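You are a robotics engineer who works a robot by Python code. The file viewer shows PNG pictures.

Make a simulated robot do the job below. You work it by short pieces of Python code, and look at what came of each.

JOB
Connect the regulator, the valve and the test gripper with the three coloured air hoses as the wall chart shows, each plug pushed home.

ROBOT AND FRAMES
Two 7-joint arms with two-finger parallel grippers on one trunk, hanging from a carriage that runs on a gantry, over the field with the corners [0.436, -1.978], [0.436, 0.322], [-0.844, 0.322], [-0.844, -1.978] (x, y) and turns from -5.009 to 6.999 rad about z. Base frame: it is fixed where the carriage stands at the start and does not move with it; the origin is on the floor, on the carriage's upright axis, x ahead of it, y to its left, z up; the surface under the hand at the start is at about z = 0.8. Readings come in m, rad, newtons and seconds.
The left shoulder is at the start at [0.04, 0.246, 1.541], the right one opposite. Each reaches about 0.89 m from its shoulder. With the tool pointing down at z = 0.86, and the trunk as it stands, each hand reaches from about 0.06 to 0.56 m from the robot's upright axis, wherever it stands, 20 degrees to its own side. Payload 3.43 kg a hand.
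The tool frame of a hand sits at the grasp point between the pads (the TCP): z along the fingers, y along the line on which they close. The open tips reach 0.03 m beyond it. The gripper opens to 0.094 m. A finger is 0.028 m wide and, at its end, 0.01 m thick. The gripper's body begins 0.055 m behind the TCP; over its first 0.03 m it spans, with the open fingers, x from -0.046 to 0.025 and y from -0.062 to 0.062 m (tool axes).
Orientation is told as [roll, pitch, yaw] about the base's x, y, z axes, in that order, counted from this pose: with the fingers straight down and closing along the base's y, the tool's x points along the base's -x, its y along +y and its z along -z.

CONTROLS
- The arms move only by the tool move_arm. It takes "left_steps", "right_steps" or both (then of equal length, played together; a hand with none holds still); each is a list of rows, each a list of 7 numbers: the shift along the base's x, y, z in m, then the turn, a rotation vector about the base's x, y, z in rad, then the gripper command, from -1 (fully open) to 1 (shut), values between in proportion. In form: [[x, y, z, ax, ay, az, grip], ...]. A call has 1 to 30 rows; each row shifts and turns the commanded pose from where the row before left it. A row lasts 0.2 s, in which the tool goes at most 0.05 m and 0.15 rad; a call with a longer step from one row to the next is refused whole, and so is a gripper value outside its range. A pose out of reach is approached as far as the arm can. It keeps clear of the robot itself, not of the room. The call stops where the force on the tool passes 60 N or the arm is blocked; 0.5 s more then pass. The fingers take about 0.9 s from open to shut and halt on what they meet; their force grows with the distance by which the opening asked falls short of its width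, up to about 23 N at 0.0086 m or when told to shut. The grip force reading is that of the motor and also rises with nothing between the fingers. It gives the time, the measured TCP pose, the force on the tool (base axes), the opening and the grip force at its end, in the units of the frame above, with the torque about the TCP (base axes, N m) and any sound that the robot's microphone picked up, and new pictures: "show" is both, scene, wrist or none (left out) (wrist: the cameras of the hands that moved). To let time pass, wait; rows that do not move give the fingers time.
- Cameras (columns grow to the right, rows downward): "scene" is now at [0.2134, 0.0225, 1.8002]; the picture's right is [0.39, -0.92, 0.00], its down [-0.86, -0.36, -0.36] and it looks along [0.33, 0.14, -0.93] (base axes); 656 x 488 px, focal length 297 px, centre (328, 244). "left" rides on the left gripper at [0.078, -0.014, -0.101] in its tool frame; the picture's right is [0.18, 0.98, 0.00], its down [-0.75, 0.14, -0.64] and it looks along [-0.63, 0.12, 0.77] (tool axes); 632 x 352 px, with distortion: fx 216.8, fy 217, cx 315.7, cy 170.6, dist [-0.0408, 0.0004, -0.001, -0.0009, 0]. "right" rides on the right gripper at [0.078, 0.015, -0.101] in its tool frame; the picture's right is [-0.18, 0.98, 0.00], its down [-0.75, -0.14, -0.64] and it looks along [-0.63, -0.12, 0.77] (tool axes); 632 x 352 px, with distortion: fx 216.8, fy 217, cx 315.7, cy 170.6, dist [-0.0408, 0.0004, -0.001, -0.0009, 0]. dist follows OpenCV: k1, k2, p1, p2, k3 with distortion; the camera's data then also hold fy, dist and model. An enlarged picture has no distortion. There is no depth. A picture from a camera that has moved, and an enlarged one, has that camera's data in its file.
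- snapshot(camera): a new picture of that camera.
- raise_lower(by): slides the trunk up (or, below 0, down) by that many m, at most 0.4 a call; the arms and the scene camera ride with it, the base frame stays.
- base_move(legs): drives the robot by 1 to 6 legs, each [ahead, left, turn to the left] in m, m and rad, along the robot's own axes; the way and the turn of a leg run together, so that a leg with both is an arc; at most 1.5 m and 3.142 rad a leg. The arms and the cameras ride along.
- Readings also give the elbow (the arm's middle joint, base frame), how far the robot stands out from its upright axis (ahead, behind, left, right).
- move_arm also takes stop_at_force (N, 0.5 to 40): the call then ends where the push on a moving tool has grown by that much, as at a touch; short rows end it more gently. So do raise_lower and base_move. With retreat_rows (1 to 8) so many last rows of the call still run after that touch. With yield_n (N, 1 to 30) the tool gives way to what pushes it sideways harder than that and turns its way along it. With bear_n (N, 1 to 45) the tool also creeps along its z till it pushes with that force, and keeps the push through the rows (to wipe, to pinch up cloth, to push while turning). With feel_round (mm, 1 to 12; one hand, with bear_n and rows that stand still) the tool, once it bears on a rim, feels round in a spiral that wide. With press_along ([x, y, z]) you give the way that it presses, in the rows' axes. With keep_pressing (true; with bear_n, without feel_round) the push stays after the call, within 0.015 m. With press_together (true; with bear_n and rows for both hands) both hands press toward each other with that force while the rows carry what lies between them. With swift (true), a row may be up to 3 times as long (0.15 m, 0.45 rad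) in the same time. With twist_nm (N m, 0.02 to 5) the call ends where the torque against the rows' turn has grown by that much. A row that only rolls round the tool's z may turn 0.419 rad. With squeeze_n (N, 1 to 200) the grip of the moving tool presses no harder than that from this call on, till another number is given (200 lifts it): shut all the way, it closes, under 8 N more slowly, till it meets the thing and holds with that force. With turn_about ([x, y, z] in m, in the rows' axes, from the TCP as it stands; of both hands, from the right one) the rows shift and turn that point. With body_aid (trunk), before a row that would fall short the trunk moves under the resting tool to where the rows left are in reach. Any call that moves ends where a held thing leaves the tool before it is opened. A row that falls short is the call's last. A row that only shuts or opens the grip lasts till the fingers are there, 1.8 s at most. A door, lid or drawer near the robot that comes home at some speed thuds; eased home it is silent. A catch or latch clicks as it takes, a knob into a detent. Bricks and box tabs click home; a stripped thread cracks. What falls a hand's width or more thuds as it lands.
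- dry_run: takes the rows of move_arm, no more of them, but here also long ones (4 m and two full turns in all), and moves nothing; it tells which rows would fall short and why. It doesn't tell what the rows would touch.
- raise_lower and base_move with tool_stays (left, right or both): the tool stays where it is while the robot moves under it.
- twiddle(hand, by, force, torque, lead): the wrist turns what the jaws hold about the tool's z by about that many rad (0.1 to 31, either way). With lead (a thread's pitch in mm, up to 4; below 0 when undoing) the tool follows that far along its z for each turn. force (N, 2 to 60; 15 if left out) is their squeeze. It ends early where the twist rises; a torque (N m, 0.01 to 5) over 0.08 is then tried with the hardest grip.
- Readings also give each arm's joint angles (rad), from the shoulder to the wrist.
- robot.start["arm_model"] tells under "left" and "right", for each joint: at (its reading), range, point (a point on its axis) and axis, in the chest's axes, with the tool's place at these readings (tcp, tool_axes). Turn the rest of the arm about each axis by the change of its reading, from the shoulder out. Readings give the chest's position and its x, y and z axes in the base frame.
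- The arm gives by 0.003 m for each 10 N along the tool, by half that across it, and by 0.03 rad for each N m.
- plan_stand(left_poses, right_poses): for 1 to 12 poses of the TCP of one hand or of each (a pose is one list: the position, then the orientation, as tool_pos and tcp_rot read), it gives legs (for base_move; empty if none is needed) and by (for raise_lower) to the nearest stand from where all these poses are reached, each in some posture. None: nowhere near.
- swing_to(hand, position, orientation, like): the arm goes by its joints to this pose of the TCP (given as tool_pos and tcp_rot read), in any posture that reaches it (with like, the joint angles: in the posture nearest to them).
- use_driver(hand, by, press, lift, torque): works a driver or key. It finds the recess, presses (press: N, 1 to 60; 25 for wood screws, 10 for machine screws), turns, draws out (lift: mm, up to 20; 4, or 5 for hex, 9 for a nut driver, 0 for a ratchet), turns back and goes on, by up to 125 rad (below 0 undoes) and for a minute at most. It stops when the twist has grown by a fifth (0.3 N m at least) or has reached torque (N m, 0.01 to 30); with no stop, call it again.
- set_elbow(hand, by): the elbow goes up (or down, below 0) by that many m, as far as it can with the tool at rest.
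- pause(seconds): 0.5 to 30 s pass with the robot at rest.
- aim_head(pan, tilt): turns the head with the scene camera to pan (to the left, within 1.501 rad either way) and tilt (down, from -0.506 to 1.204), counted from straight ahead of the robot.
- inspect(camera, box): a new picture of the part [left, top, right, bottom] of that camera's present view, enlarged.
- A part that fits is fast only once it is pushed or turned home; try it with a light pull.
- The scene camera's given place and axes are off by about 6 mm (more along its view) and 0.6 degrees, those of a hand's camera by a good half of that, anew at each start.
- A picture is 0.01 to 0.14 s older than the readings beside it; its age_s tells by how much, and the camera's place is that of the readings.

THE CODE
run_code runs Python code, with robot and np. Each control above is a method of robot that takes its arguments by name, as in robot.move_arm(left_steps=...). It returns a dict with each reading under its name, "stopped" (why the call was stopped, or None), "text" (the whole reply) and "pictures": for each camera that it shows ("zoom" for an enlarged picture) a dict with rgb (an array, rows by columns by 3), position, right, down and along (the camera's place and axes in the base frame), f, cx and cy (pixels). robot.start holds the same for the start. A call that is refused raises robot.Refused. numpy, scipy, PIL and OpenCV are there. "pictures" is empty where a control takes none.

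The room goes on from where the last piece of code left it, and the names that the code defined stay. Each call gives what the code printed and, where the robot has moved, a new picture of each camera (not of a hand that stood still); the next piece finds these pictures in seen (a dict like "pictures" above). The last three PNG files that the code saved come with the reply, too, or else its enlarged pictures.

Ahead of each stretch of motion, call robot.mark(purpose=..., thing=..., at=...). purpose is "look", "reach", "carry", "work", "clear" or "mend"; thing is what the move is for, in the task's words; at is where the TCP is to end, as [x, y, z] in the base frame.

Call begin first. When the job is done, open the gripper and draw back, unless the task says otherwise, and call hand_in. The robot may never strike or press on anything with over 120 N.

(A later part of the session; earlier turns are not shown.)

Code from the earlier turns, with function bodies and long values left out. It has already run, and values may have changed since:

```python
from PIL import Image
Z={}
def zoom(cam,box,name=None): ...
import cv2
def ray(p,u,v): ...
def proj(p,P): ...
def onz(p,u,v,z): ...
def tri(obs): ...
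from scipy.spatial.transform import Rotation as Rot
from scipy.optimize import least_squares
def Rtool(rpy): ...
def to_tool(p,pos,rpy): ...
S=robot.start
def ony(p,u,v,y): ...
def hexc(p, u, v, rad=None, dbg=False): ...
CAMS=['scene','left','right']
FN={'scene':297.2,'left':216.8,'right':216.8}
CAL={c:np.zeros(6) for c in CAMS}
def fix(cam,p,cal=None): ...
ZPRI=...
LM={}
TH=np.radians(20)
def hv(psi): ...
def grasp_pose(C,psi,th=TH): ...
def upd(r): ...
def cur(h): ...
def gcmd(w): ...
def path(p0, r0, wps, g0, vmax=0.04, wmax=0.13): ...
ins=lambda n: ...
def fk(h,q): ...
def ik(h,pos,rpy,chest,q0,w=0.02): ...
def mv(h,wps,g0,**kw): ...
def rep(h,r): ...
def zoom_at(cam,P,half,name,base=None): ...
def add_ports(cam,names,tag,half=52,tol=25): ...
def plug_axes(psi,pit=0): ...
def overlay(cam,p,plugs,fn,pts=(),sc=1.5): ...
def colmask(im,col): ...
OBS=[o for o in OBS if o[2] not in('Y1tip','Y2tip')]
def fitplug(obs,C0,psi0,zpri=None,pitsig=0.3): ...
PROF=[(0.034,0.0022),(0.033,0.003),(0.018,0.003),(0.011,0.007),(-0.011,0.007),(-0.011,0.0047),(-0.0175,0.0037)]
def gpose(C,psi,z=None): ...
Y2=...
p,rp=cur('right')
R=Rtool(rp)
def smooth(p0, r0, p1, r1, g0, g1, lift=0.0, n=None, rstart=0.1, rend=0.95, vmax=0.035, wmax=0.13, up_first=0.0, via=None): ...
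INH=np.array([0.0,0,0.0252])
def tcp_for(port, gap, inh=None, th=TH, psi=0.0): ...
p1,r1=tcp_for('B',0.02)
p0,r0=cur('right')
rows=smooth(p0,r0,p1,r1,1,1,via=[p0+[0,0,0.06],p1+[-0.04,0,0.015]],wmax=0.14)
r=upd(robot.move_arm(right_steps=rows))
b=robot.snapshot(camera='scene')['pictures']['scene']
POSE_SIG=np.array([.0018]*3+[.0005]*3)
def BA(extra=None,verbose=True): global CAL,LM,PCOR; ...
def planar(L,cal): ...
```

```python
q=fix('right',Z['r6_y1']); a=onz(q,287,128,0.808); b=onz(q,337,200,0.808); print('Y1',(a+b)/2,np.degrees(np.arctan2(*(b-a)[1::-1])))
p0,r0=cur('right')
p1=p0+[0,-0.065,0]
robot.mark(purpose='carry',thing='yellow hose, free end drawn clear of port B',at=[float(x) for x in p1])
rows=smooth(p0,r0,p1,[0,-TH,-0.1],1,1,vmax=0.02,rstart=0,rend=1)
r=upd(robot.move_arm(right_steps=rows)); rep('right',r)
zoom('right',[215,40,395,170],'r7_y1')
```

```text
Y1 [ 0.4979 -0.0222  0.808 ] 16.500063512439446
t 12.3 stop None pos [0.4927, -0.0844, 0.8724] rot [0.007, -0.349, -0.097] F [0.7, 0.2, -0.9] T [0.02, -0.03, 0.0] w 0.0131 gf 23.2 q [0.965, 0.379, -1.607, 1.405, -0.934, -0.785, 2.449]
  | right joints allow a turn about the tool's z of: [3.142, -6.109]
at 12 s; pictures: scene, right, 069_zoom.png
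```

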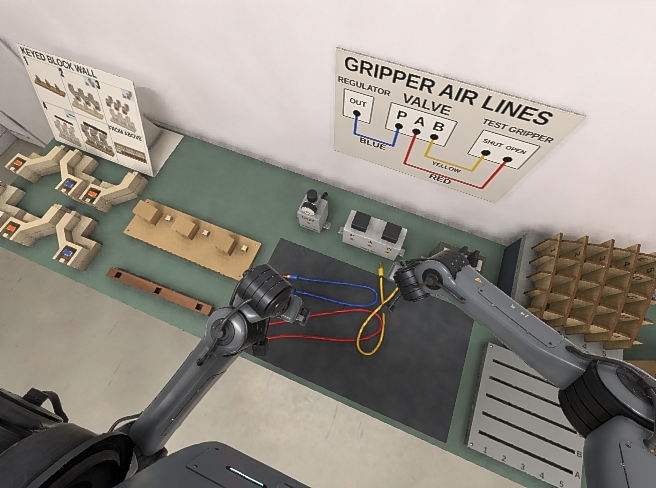

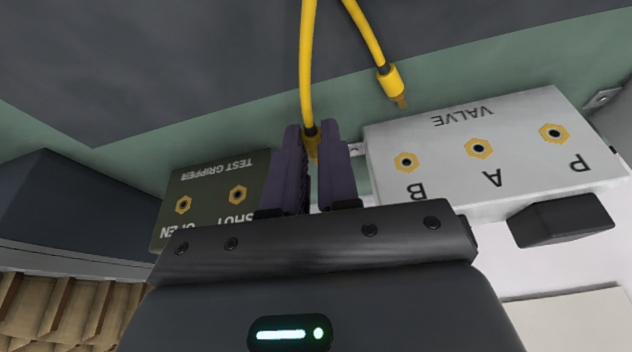

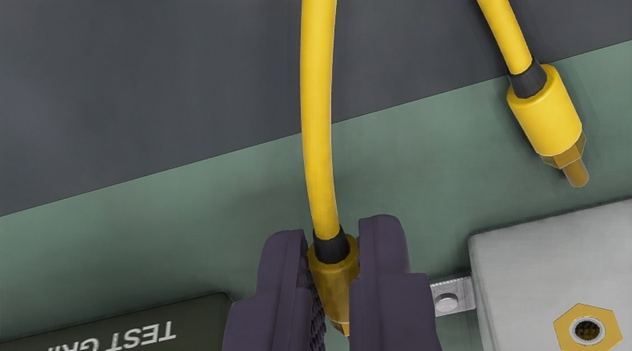

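```python
add_ports('right',['B','A','P','SHUT','OPEN'],'r7',tol=70)
BA(planar,3)
p0,r0=cur('right'); p1,r1=tcp_for('SHUT',0.012); print(p1)
rows=smooth(p0,r0,p1,r1,1,1,via=[p0+[-0.01,-0.03,0.035],p1+[-0.025,0,0.015]],vmax=0.025,rstart=0,rend=0.8)
robot.mark(purpose='carry',thing='yellow hose plug to test gripper port SHUT',at=[float(x) for x in p1])
r=upd(robot.move_arm(right_steps=rows)); rep('right',r)
add_ports('right',['B','A','OPEN'],'r8',tol=70)
zoom('right',[200,100,440,235],'r8')
zoom('scene',[330,225,490,345],'s8')
```

```text
B pred 313.8 181.0 found 315.5 179.2 13918.5
A pred 308.3 182.5 found 311.1 181.2 14920.5
P pred 298.2 185.9 found 301.4 185.7 14470.5
SHUT pred 324.7 173.8 found 324.1 171.1 9059.5
OPEN pred 327.9 173.1 found 325.9 170.3 7094.0
rms 0.29898417699517876
scene [ 0.07 -0.15  0.78] [-0.4 -1.9  4.9]
left [-0.03  0.02 -0.26] [-0.5  1.2  4.6]
right [-0.15  0.01 -0.13] [ 0.9 -2.1 -1.1]
   scene [0.213 0.022 1.8  ] [-0.2 -0.1  0.1 -0.   0.  -0. ]
   right [ 0.48  -0.116  1.229] [-0.4 -2.2 -0.5 -0.6  0.   0. ]
   left [0.197 0.151 1.226] [-0.1  0.1 -0.8 -0.   0.1  0.1]
   right [ 0.425 -0.11   0.962] [ 0.7  1.5  0.3  0.2 -0.2  0.3]
   scene [0.214 0.023 1.67 ] [ 0.2  0.1  0.1  0.  -0.   0. ]
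   right [ 0.426 -0.11   0.906] [ 0.1 -0.7  0.5 -0.2 -0.2 -0.1]
   right [ 0.384 -0.006  0.938] [-0.4  0.8  0.3  0.8  0.1 -0.5]
   right [ 0.386 -0.06   0.94 ] [-0.5  0.5 -1.2 -0.1  0.2  0.2]
A [0.5512 0.0359 0.8482] [0.5 0.7 1. ] [0.0, 0.1, 0.2, 0.1, 0.4, 0.1, 0.6, 0.3]
B [ 0.5511 -0.0201  0.8482] [0.5 0.6 1. ] [0.1, 0.8, 0.3, 0.2, 0.1]
OPEN [ 0.5509 -0.2413  0.8482] [0.7 0.7 1. ] [0.5, 0.3, 0.2, 0.2, 0.3]
OUT [0.5514 0.2309 0.8482] [1. 1. 1.] [0.5, 0.3, 0.2, 0.4, 0.4]
P [0.5512 0.0919 0.8483] [0.6 0.7 1. ] [0.1, 0.4, 0.2, 0.1, 0.4, 0.2, 0.1, 0.3]
SHUT [ 0.551  -0.1772  0.8482] [0.6 0.6 1. ] [0.3, 0.3, 0.1, 0.1, 0.2]
[ 0.4964 -0.1772  0.8719]
t 14.1 stop None pos [0.4958, -0.177, 0.8696] rot [-0.003, -0.35, -0.007] F [-0.3, -0.2, 0.0] T [-0.01, 0.01, 0.0] w 0.0131 gf 22.8 q [1.005, 0.613, -1.682, 1.517, -0.791, -0.674, 2.246]
  | right joints allow a turn about the tool's z of: [3.491, -5.76]
B pred 308.2 180.4 found 314.4 183.7 13573.5
A pred 332.4 182.6 found 338.2 185.7 11966.5
OPEN pred 320.4 179.5 found 323.2 183.5 10756.5
at 14 s; pictures: scene, right, 081_zoom.png, 082_zoom.png, 083_zoom.png
```

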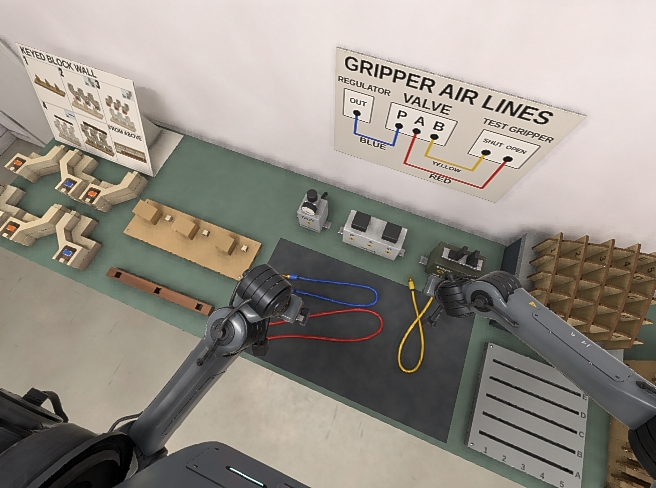

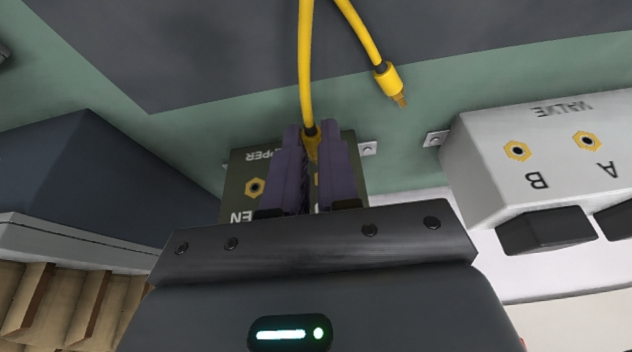

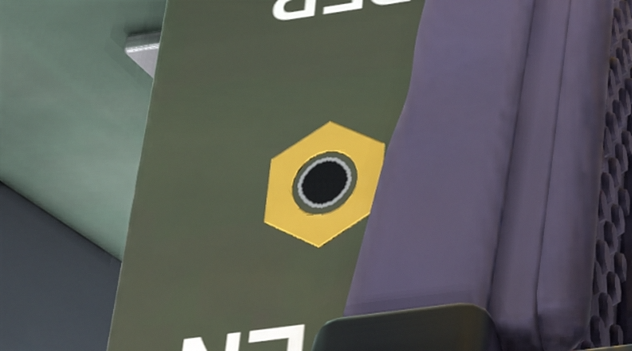

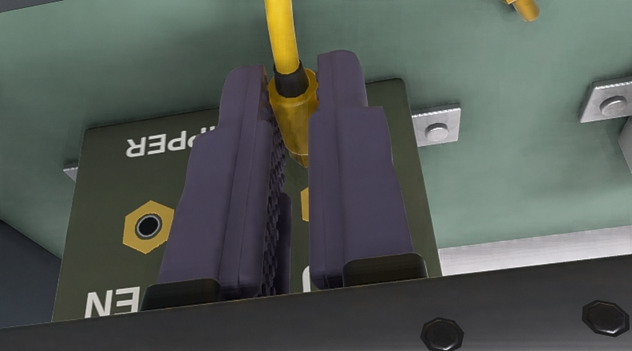

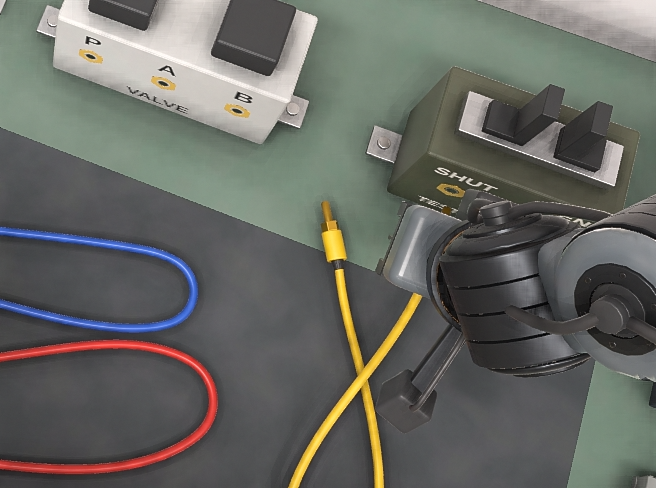

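```python
OBS=[o for o in OBS if o[1] is not Z['r8OPEN']]
OBS.append(('right',Z['r8OPEN'],'OPEN',324.5,182.5,0.25))
BA(planar,3)
def held(h,inh=None):
    inh=INH if inh is None else inh
    p,rp=cur(h); R=Rtool(rp); C=p+R@inh; a=R@np.array([-np.cos(TH),0,np.sin(TH)])
    return C,np.arctan2(a[1],a[0]),np.arcsin(a[2])
H=held('right'); print(H,'tip',H[0]+0.034*plug_axes(H[1],H[2])[0])
b=robot.snapshot(camera='scene')['pictures']['scene']; p=zoom_at('scene',LM['SHUT'],25,'s8t',b)
overlay('scene',p,[H],'o1.png',[LM['SHUT']])
p=zoom('right',[270,110,360,200],'r8t'); overlay('right',p,[H],'o2.png',[LM['SHUT'],LM['SHUT']+[0,-0.008,0]],sc=2)
```

```text
rms 0.2931141796769552
scene [ 0.07 -0.16  0.77] [-0.2 -1.9  5.4]
left [-0.03  0.02 -0.27] [-0.7  1.2  4.8]
right [-0.15  0.01 -0.15] [ 0.8 -2.2 -1. ]
   scene [0.213 0.022 1.8  ] [-0.2 -0.1  0.1 -0.   0.  -0. ]
   right [ 0.48  -0.116  1.229] [-0.4 -2.  -0.3 -0.5 -0.   0.1]
   left [0.197 0.151 1.226] [-0.1  0.1 -0.8 -0.   0.1  0.1]
   right [ 0.425 -0.11   0.962] [ 0.7  1.6  0.2  0.2 -0.2  0.3]
   scene [0.214 0.023 1.67 ] [ 0.2  0.1  0.1  0.  -0.   0. ]
   right [ 0.426 -0.11   0.906] [ 0.  -0.7  0.4 -0.2 -0.1 -0.1]
   right [ 0.384 -0.006  0.938] [-0.6  0.9  0.5  0.9  0.2 -0.5]
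   right [ 0.386 -0.06   0.94 ] [-0.7  0.6 -1.   0.1  0.2  0.1]
   right [ 0.388 -0.161  0.937] [ 0.5 -0.5 -0.3 -0.3 -0.2  0.1]
A [0.5511 0.0359 0.8483] [0.5 0.6 1. ] [0.0, 0.1, 0.1, 0.1, 0.5, 0.1, 0.6, 0.3, 0.2]
B [ 0.5511 -0.02    0.8483] [0.5 0.6 1. ] [0.1, 0.6, 0.3, 0.3, 0.2, 0.3]
OPEN [ 0.551  -0.2411  0.8483] [0.6 0.7 1. ] [0.4, 0.4, 0.2, 0.2, 0.3, 0.1]
OUT [0.5513 0.2307 0.8483] [0.9 1.  1. ] [0.5, 0.2, 0.2, 0.5, 0.4]
P [0.5511 0.0919 0.8483] [0.6 0.7 1. ] [0.1, 0.3, 0.2, 0.1, 0.4, 0.2, 0.1, 0.3]
SHUT [ 0.551  -0.1771  0.8483] [0.5 0.6 1. ] [0.3, 0.4, 0.1, 0.1, 0.2]
(array([ 0.5044, -0.1771,  0.8459]), np.float64(-0.008026059520000668), np.float64(0.0009355953804360522)) tip [ 0.5384 -0.1774  0.846 ]
at 14 s; pictures: o1.png, o2.png
```

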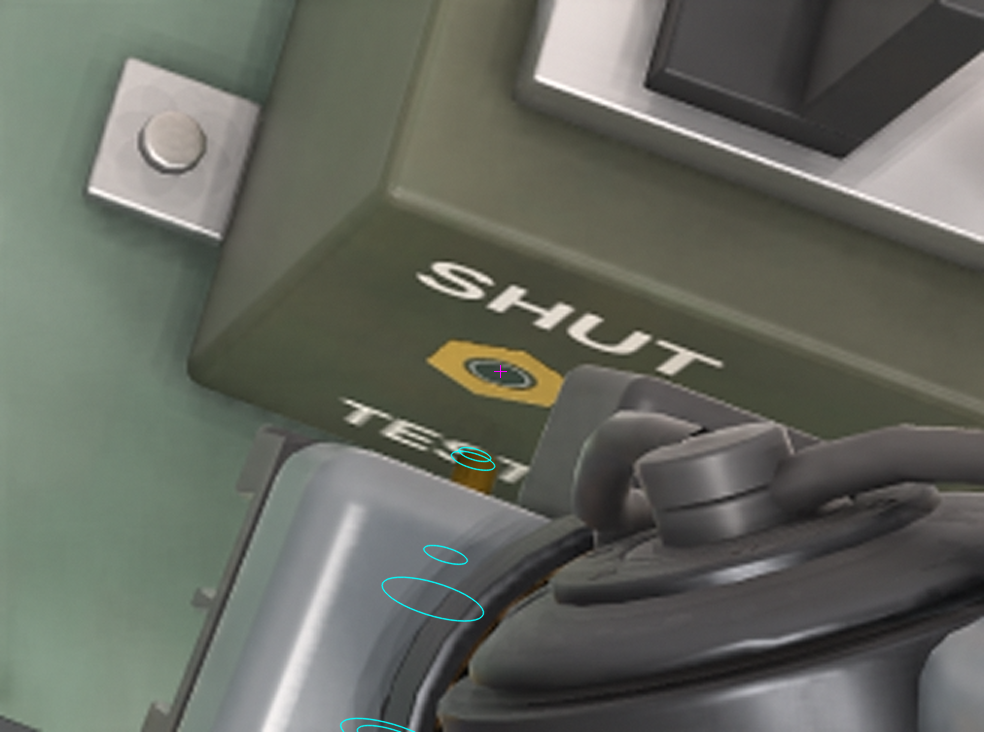

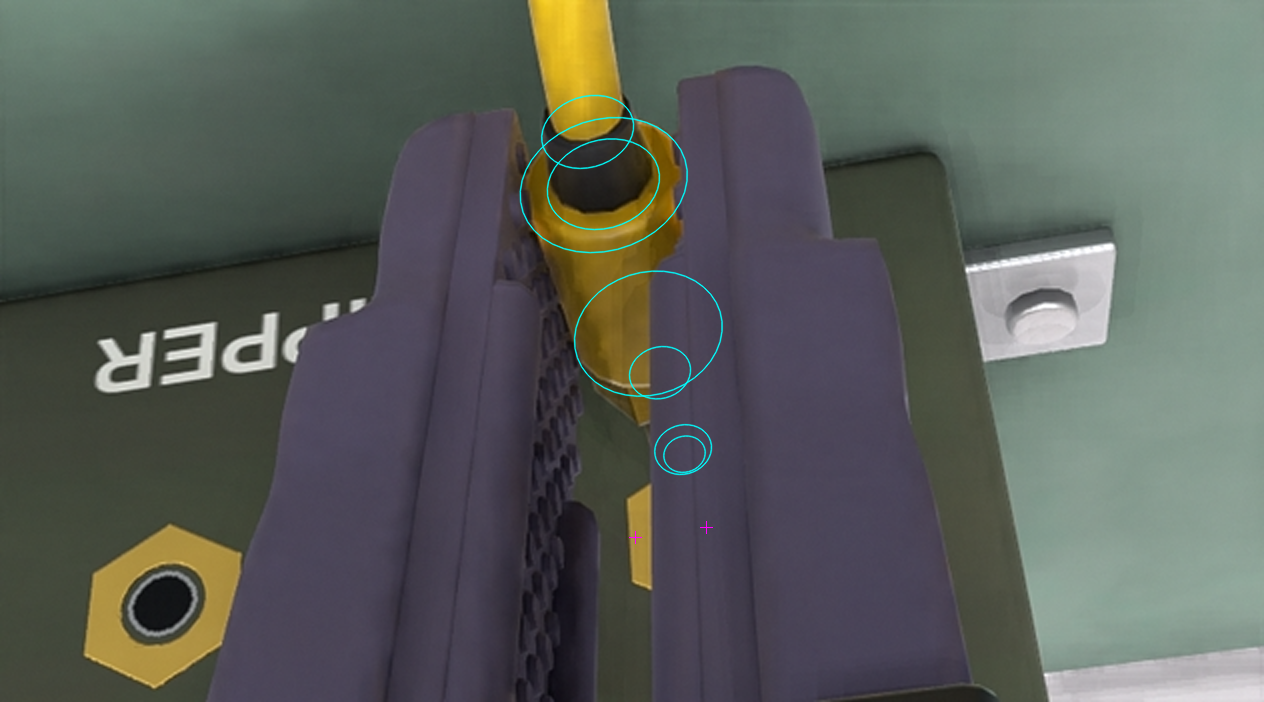

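```python
INH=np.array([0.0005,0,0.0256])
def tip(h):
    H=held(h); return H[0]+0.034*plug_axes(H[1],H[2])[0]
d=LM['SHUT']-[0.002,0,0]-tip('right'); print(d)
robot.mark(purpose='work',thing='push yellow plug home in SHUT',at=[float(x) for x in tcp_for('SHUT',-0.016)[0]])
r=upd(robot.move_arm(right_steps=[[d[0]*.5,d[1]*.8,d[2]*.8,0,0,0.004,1],[d[0]*.5,d[1]*.2,d[2]*.2,0,0,0.002,1]])); rep('right',r); print('tip',tip('right')-LM['SHUT'])
r=upd(robot.move_arm(right_steps=[[0,0,0,0,0,0,1]]*3,bear_n=20,feel_round=4,press_along=[1,0,0])); rep('right',r); print('tip',tip('right')-LM['SHUT'])
p=zoom('right',[270,110,360,200],'r9t'); overlay('right',p,[held('right')],'o2.png',[LM['SHUT']],sc=2)
```

```text
[0.0109 0.0003 0.0029]
t 15.0 stop None pos [0.5054, -0.1766, 0.8732] rot [-0.005, -0.351, 0.001] F [0.0, 0.4, 0.5] T [0.01, -0.03, -0.02] w 0.0131 gf 23.2 q [1.014, 0.602, -1.672, 1.492, -0.798, -0.654, 2.227]
  | right joints allow a turn about the tool's z of: [3.491, -5.76]
tip [-0.0033  0.0004  0.0008]
t 20.6 stop stopped in row 3 (right hand): it sank and bears again, or is held from two sides; the commanded pose is now the measured one pos [0.5278, -0.176, 0.8761] rot [-0.004, -0.228, 0.004] F [-6.2, -0.4, 0.4] T [-0.02, 0.11, -0.01] w 0.0131 gf 22.8 q [1.04, 0.517, -1.606, 1.312, -0.955, -0.508, 2.21]
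  | right joints allow a turn about the tool's z of: [3.491, -5.76]
  | the right tool went since the first touch: [0.0139, 0.0, 0.0034]
  | heard: snap
  | stopped in row 3 (right hand): it sank and bears again, or is held from two sides; the commanded pose is now the measured one
tip [ 0.0158  0.0011 -0.0013]
at 21 s; pictures: scene, right, o2.png
```

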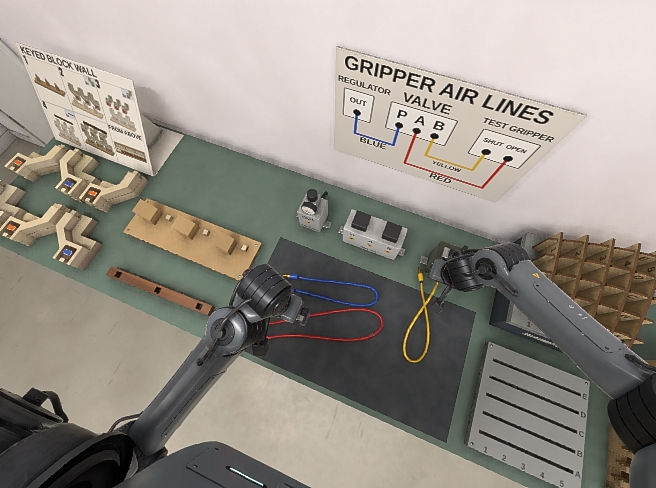

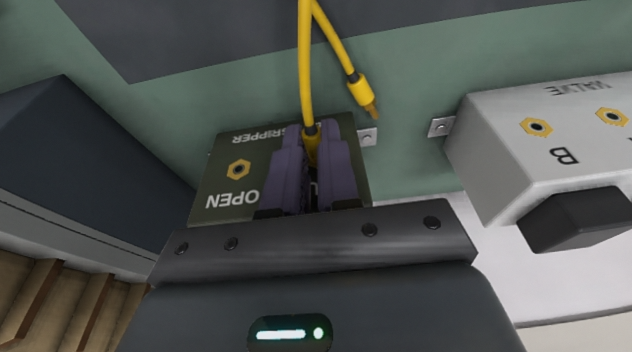

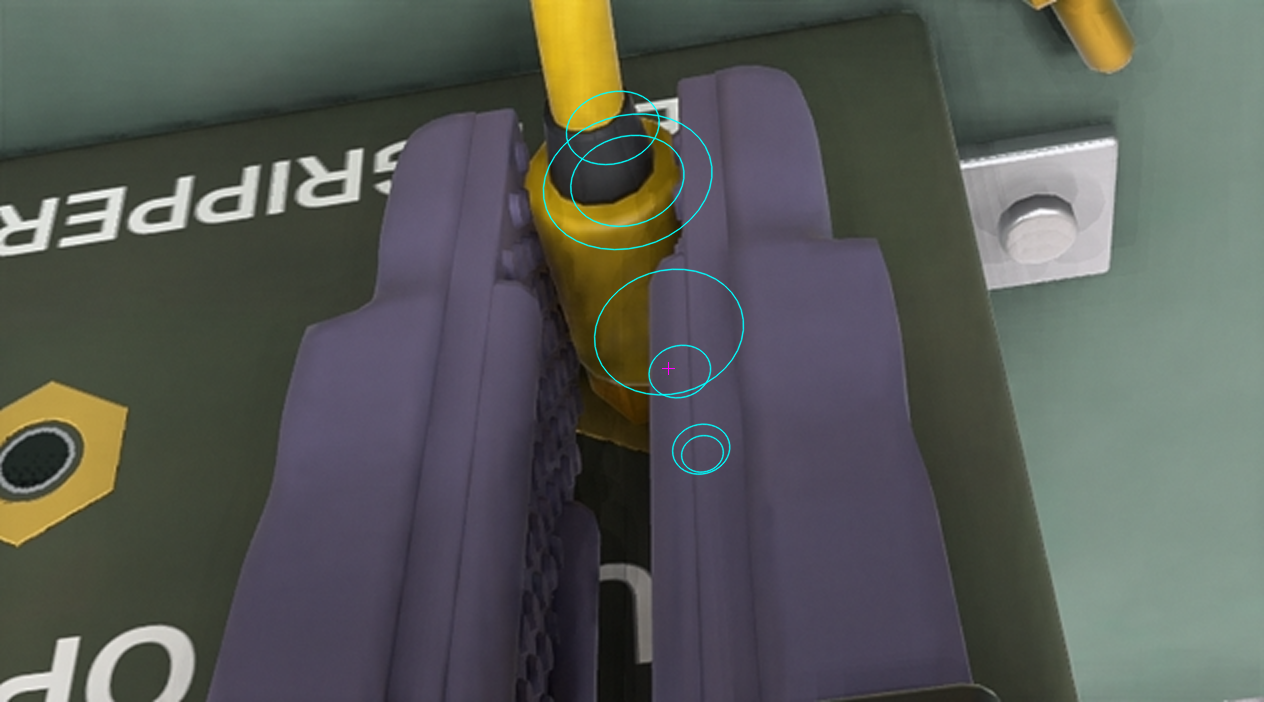

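```python
robot.mark(purpose='work',thing='light pull on yellow plug in SHUT',at=[float(x) for x in cur('right')[0]-[0.002,0,0]])
r=upd(robot.move_arm(right_steps=[[-0.0012,0,0,0,0,0,1]]*2+[[0,0,0,0,0,0,1]]*2)); rep('right',r); print('tip',tip('right')-LM['SHUT'])
p=zoom('right',[270,110,360,200],'r10t')
zoom('right',[320,45,410,135],'r10y')
b=robot.snapshot(camera='scene')['pictures']['scene']; p=zoom_at('scene',[0.52,-0.12,0.81],30,'s10',b)
```

```text
t 21.5 stop None pos [0.5278, -0.176, 0.8761] rot [-0.002, -0.229, 0.004] F [-1.5, 1.1, -2.1] T [-0.06, 0.07, -0.02] w 0.0131 gf 22.8 q [1.038, 0.52, -1.606, 1.318, -0.949, -0.51, 2.208]
  | right joints allow a turn about the tool's z of: [3.491, -5.76]
tip [ 0.0159  0.0012 -0.0013]
at 22 s; pictures: scene, 093_zoom.png, 094_zoom.png, 096_zoom.png
```

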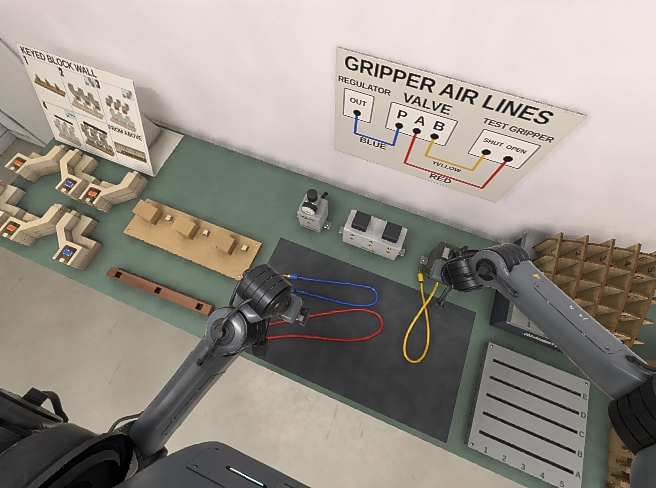

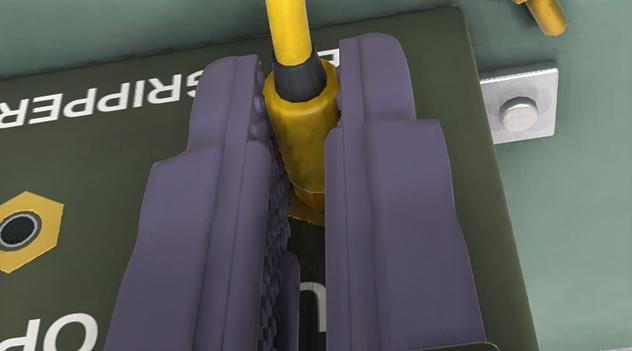

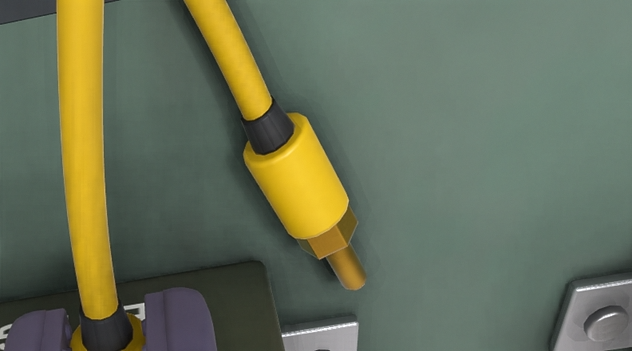

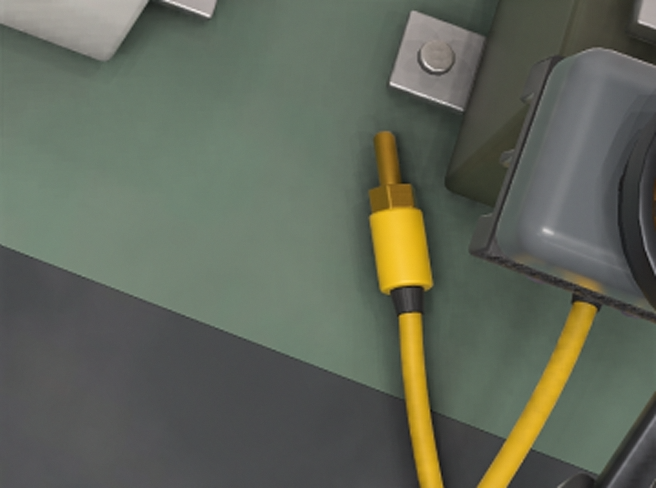

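```python
r=upd(robot.move_arm(right_steps=[[-0.0015,0,0,0,0,0,1]]*2+[[0,0,0,0,0,0,1]]*2)); rep('right',r); print('tip',tip('right')-LM['SHUT'])
p=zoom('right',[270,110,360,200],'r11t')
Y1=fitplug([('right','r10y',-0.011,276,141),('right','r10y',0.011,318,210),('right','r10y',0.0325,354,281),
 ('scene','s10',0.034,384,131),('scene','s10',0.018,390,186),('scene','s10',0.011,395,211),('scene','s10',-0.011,406,286)],np.array([0.53,-0.13,0.807]),0.4)
overlay('right',Z['r10y'],[Y1],'o1.png'); overlay('scene',Z['s10'],[Y1],'o2.png'); Image.fromarray(p['rgb']).save('o3.png')
```

```text
t 22.4 stop None pos [0.5277, -0.176, 0.876] rot [0.0, -0.232, 0.005] F [4.6, 0.9, -8.5] T [0.03, 0.05, 0.05] w 0.0131 gf 23.2 q [1.037, 0.524, -1.606, 1.325, -0.948, -0.515, 2.21]
  | right joints allow a turn about the tool's z of: [3.491, -5.76]
tip [ 0.0159  0.0013 -0.0013]
C [ 0.5287 -0.1377  0.806 ] psi 23.5 pit -2.7 res [-0.3 -2.3  0.5  4.6 -0.2 -2.5 -0.5 -0.4  0.3 -0.3 -0.  -0.5  0.3  0.4 -0.2]
at 22 s; pictures: scene, o1.png, o2.png, o3.png
```

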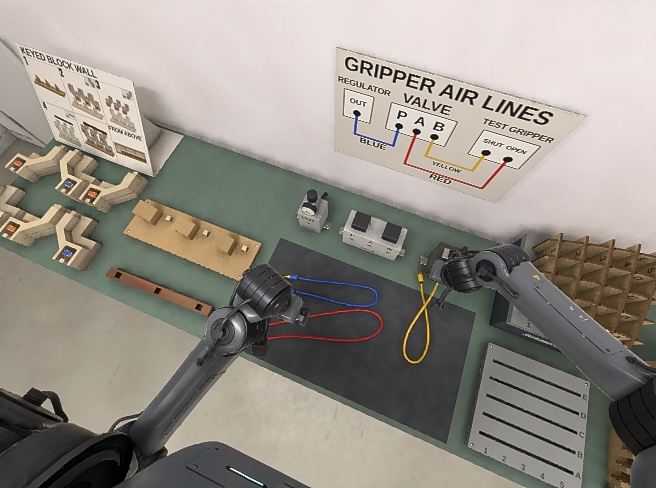

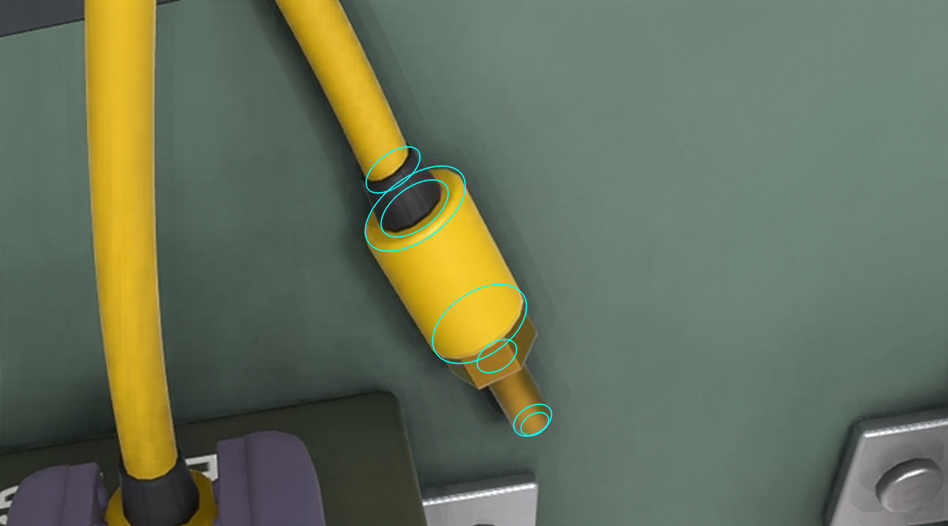

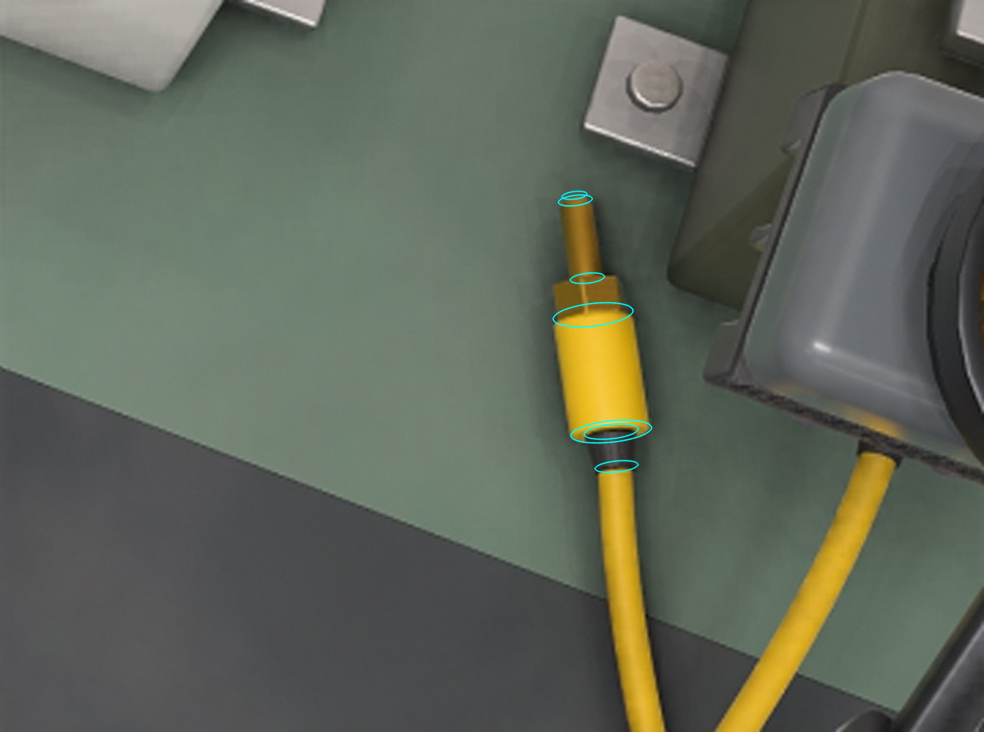

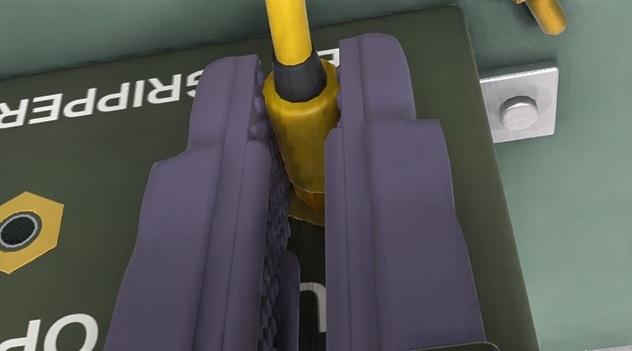

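```python
pt=to_tool(fix('right',Z['r_fing']),np.array(S['right_tool_pos']),S['right_tcp_rot'])
def onx(p,u,v,x):
    o,d=ray(p,u,v); return o+d*(x-o[0])/d[0]
for u,v in [(428,41),(458,38),(478,72),(500,73),(516,96),(545,135),(572,172),(510,195)]: print((u,v),onx(pt,u,v,0.014),onx(pt,u,v,0.008))
p0,r0=cur('right')
psi=np.radians(9)
gp,gr=gpose(Y1[0],psi,0.8335)
pre=gp+[-0.012,0.003,0.075]
robot.mark(purpose='clear',thing='yellow plug in SHUT',at=[float(x) for x in p0+[-0.01,0,0.035]])
g=gcmd(0.026)
r=upd(robot.move_arm(right_steps=[[0.002,0,-0.001,0,0,0,g],[0,0,0,0,0,0,g]])); rep('right',r)
p0,r0=cur('right')
robot.mark(purpose='reach',thing='second yellow plug',at=[float(x) for x in pre])
rows=smooth(p0,r0,pre,gr,g,g,via=[p0+[-0.012,0,0.04]],vmax=0.02,rstart=0.2,rend=1)
r=upd(robot.move_arm(right_steps=rows)); rep('right',r)
zoom('right',[200,30,400,180],'r12')
b=robot.snapshot(camera='scene')['pictures']['scene']; p=zoom_at('scene',[0.52,-0.15,0.83],35,'s12',b)
```

```text
(428, 41) [0.014  0.0483 0.03  ] [0.008  0.0512 0.0418]
(458, 38) [0.014  0.0582 0.0285] [0.008  0.062  0.0401]
(478, 72) [0.014  0.0572 0.0046] [0.008  0.0609 0.0141]
(500, 73) [0.014  0.0627 0.0022] [0.008  0.0669 0.0114]
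(516, 96) [ 0.014   0.0623 -0.0104] [ 0.008   0.0664 -0.0022]
(545, 135) [ 0.014   0.062  -0.0275] [ 0.008   0.0662 -0.021 ]
(572, 172) [ 0.014   0.0618 -0.0402] [ 0.008   0.0659 -0.0348]
(510, 195) [ 0.014   0.0475 -0.0445] [ 0.008   0.0503 -0.0395]
t 23.4 stop None pos [0.5274, -0.1783, 0.8758] rot [0.0, -0.232, 0.005] F [-0.8, 0.1, -0.5] T [-0.01, 0.01, -0.03] w 0.0258 gf 0.1 q [1.037, 0.525, -1.604, 1.325, -0.948, -0.515, 2.21]
  | right joints allow a turn about the tool's z of: [3.491, -5.76]
t 24.7 stop None pos [0.5075, -0.1333, 0.9074] rot [-0.003, -0.357, 0.159] F [0.5, -0.5, -0.1] T [-0.02, 0.0, 0.01] w 0.0258 gf 0.1 q [1.058, 0.562, -1.642, 1.553, -0.88, -0.651, 2.173]
  | right joints allow a turn about the tool's z of: [3.491, -5.76]
at 25 s; pictures: scene, right, 103_zoom.png, 105_zoom.png
```

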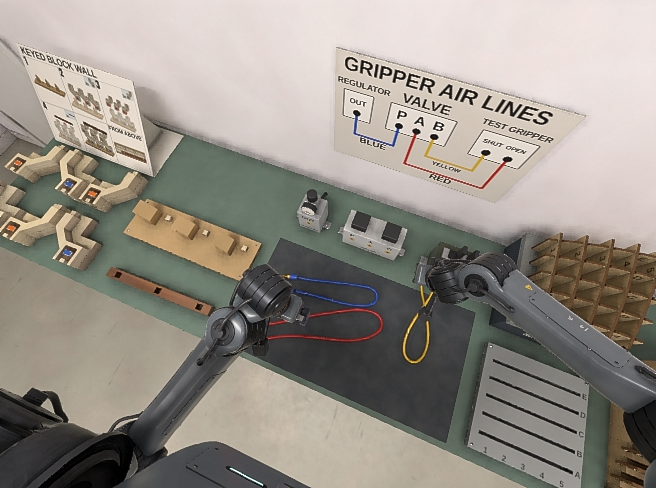

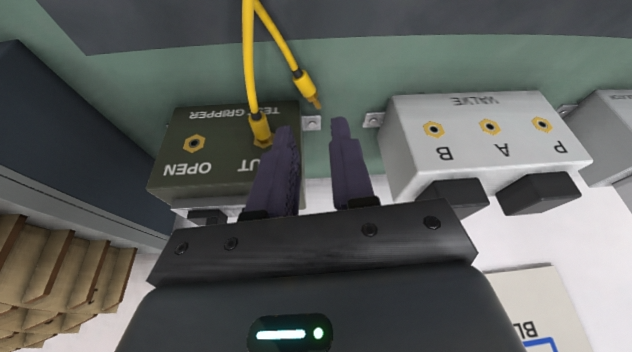

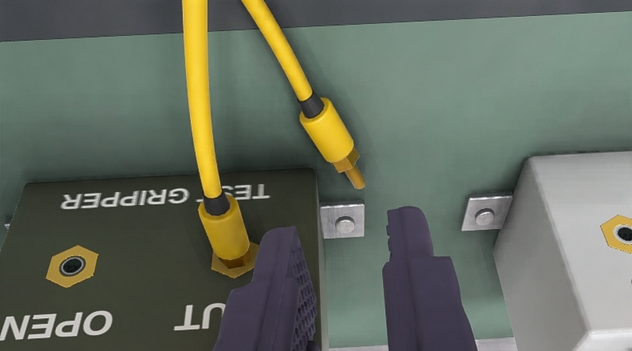

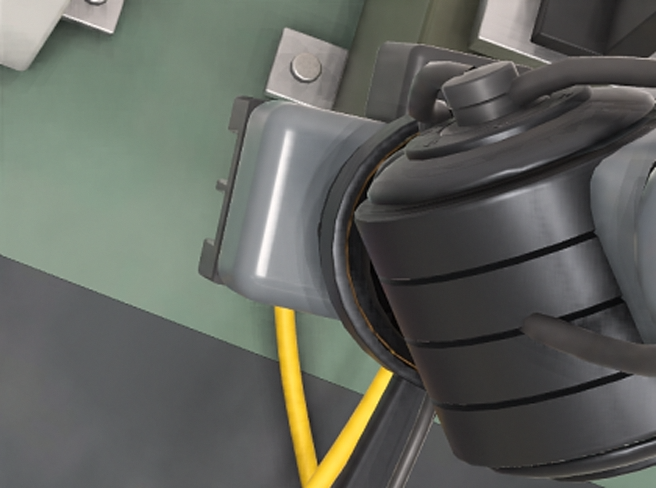

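```python
p=zoom('right',[235,55,345,165],'r12b')
def seated(n): return (LM[n]-[0.018,0,0],0.,0.)
overlay('right',p,[Y1,seated('SHUT')],'o1.png',sc=2)
add_ports('right',['B','A','OPEN'],'r12',tol=70)
```

```text
B pred 312.7 184.1 found 308.4 188.6 8988.0
A pred 310.4 180.8 found 305.2 185.3 7926.5
OPEN pred 324.8 180.8 found 323.1 185.1 9881.5
at 25 s; pictures: o1.png
```

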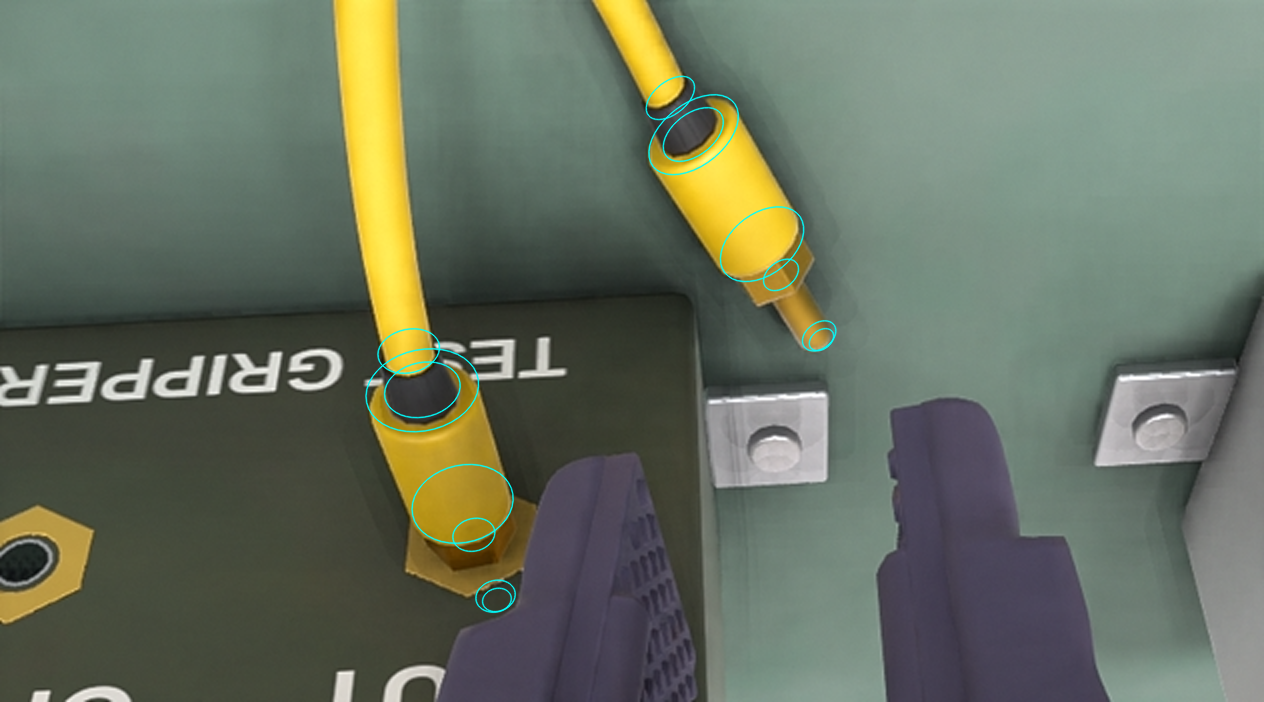

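```python
FW=0.009
gp,gr=gpose(Y1[0]+[0,0.0008,0],np.radians(11),0.8338)
robot.mark(purpose='reach',thing='second yellow plug',at=[float(x) for x in gp])
p0,r0=cur('right')
rows=path(p0,r0,[(gp+[-0.004,0.0015,0.03],gr,g,0.025),(gp+[0,0,0.008],gr,g,0.012),(gp,gr,g,0.005)],g)
r=upd(robot.move_arm(right_steps=rows)); rep('right',r)
p=zoom('right',[245,85,375,185],'r13_open'); overlay('right',p,[Y1],'o1.png',sc=1.5)
if np.linalg.norm(r['right_force'])<7:
    r=upd(robot.move_arm(right_steps=[[0,0,0,0,0,0,1]])); rep('right',r)
    p=zoom('right',[270,110,360,200],'r13_shut')
    pp,rp=cur('right'); print('in tool',Rtool(rp).T@(Y1[0]-pp))
    inh=Rtool(rp).T@(Y1[0]-pp); inh[1]=0
    overlay('right',p,[held('right',inh)],'o2.png',sc=2)
```

```text
t 26.1 stop None pos [0.5203, -0.1396, 0.8358] rot [0.006, -0.349, 0.189] F [-0.3, 0.0, 0.3] T [0.02, -0.01, -0.01] w 0.0258 gf 0.1 q [0.983, 0.482, -1.717, 1.307, -0.665, -0.546, 1.976]
  | right joints allow a turn about the tool's z of: [3.316, -5.585]
t 26.9 stop None pos [0.5206, -0.1392, 0.836] rot [0.004, -0.35, 0.187] F [0.1, 0.8, 0.2] T [-0.01, 0.0, -0.05] w 0.0128 gf 23.2 q [0.983, 0.482, -1.717, 1.307, -0.665, -0.545, 1.976]
  | right joints allow a turn about the tool's z of: [3.316, -5.585]
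in tool [ 0.0026 -0.0001  0.031 ]
at 27 s; pictures: scene, right, o1.png, o2.png
```

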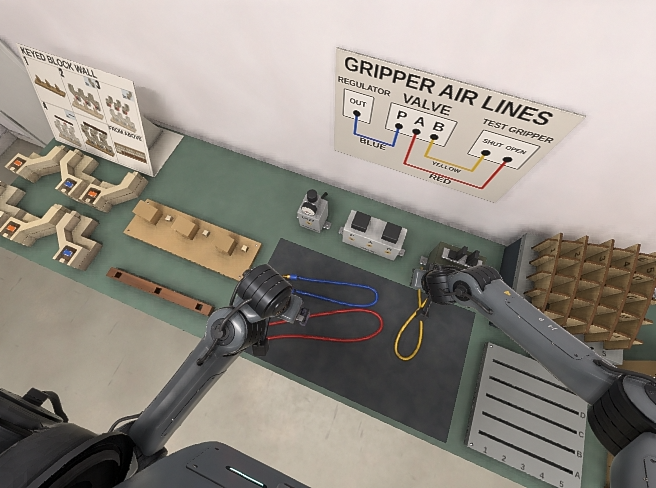

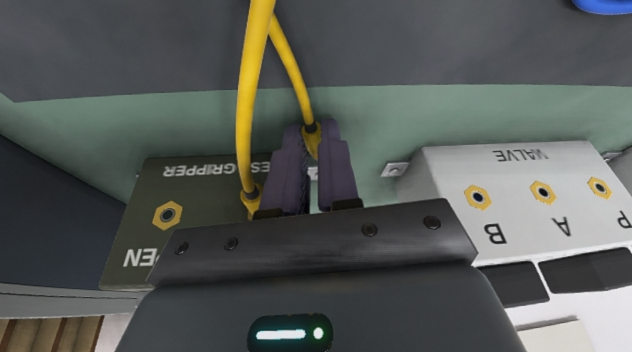

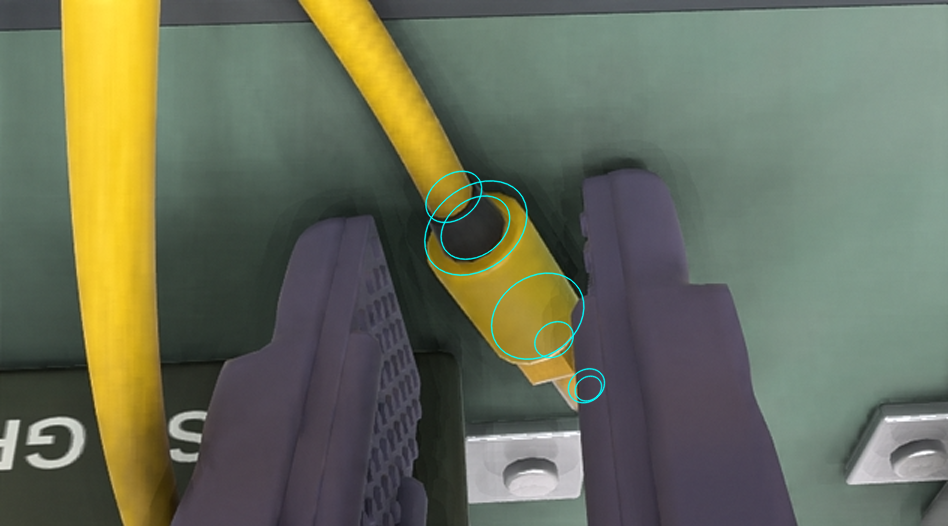

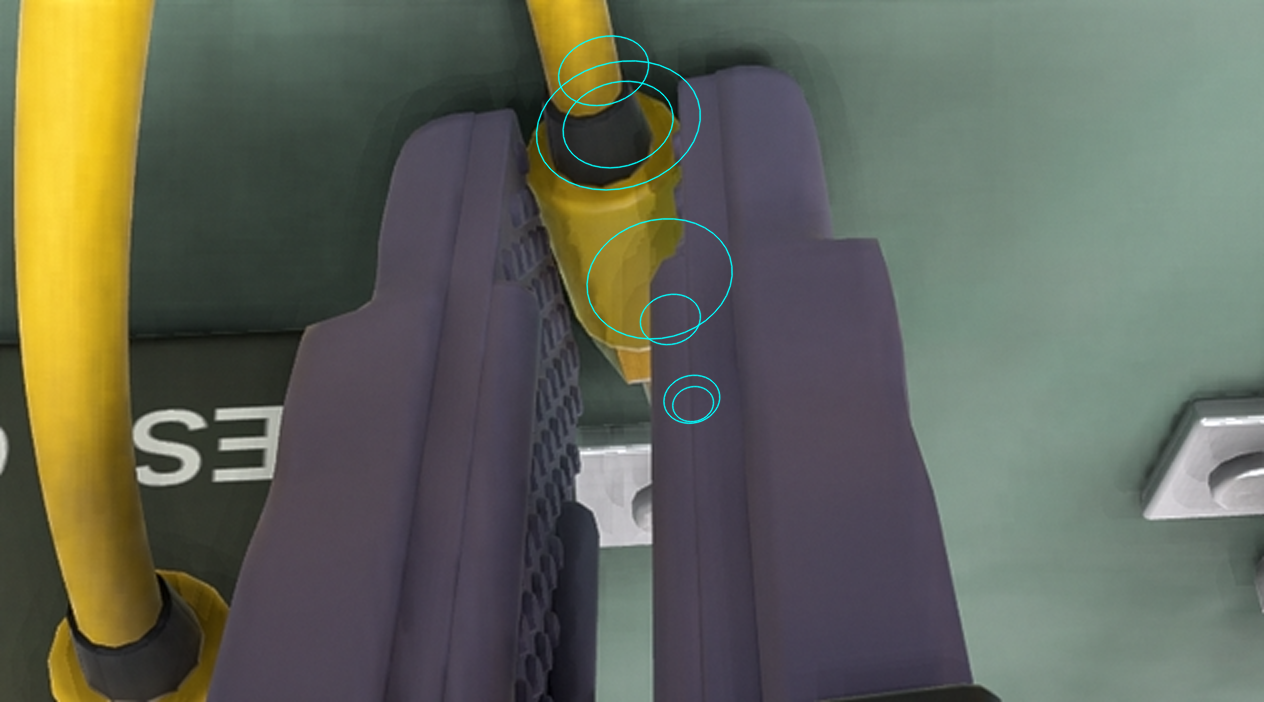

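```python
MOUNT={}
for h in['left','right']:
    MOUNT[h]=to_tool(S['pictures'][h],np.array(S[h+'_tool_pos']),S[h+'_tcp_rot'])
def toolcam(h,p):
    q=dict(p); q.update({k:MOUNT[h][k] for k in['position','right','down','along']}); return q
def ring_ext(q,C,a,s,rr):
    b=np.array([0,1.,0]); c=np.cross(a,b)
    P=np.array([proj(q,C+a*s+rr*(b*np.cos(t)+c*np.sin(t))) for t in np.linspace(0,2*np.pi,90)])
    return P[np.argmax(P[:,1])]
def axis_t(pit): return np.array([-np.cos(TH-pit),0,np.sin(TH-pit)])   # pit>0: pin up
def overlay_t(h,p,inh,pit,fn,sc=2):
    q=fix(h,toolcam(h,p)); im=cv2.resize(np.ascontiguousarray(p['rgb']),None,fx=sc,fy=sc,interpolation=cv2.INTER_CUBIC)
    a=axis_t(pit); b=np.array([0,1.,0]); c=np.cross(a,b)
    for s,rr in PROF:
        P=[(proj(q,inh+a*s+rr*(b*np.cos(t)+c*np.sin(t)))+.5)*sc-.5 for t in np.linspace(0,2*np.pi,40)]
        cv2.polylines(im,[np.round(np.array(P)*16).astype(np.int32)],True,(0,255,255),1,cv2.LINE_AA,4)
    Image.fromarray(im).save(fn)
PROF=[(0.034,0.0022),(0.033,0.003),(0.018,0.003),(0.0105,0.0068),(-0.011,0.0068),(-0.011,0.0040),(-0.0175,0.0032)]
q=fix('right',toolcam('right',Z['r8t']))
for s,rr in [(-0.0175,0.0032),(-0.011,0.004),(0.0105,0.0068),(0.018,0.0066)]: print(s,ring_ext(q,INH,axis_t(0),s,rr)*2)
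overlay_t('right',Z['r8t'],INH,0,'o1.png')
overlay_t('right',Z['r13_shut'],np.array([0.0014,0,0.0288]),np.radians(-3.3),'o2.png')
```

```text
-0.0175 [572.1677 163.2921]
-0.011 [586.9942 222.6237]
0.0105 [628.7071 391.8624]
0.018 [642.7418 431.7185]
at 27 s; pictures: o1.png, o2.png
```

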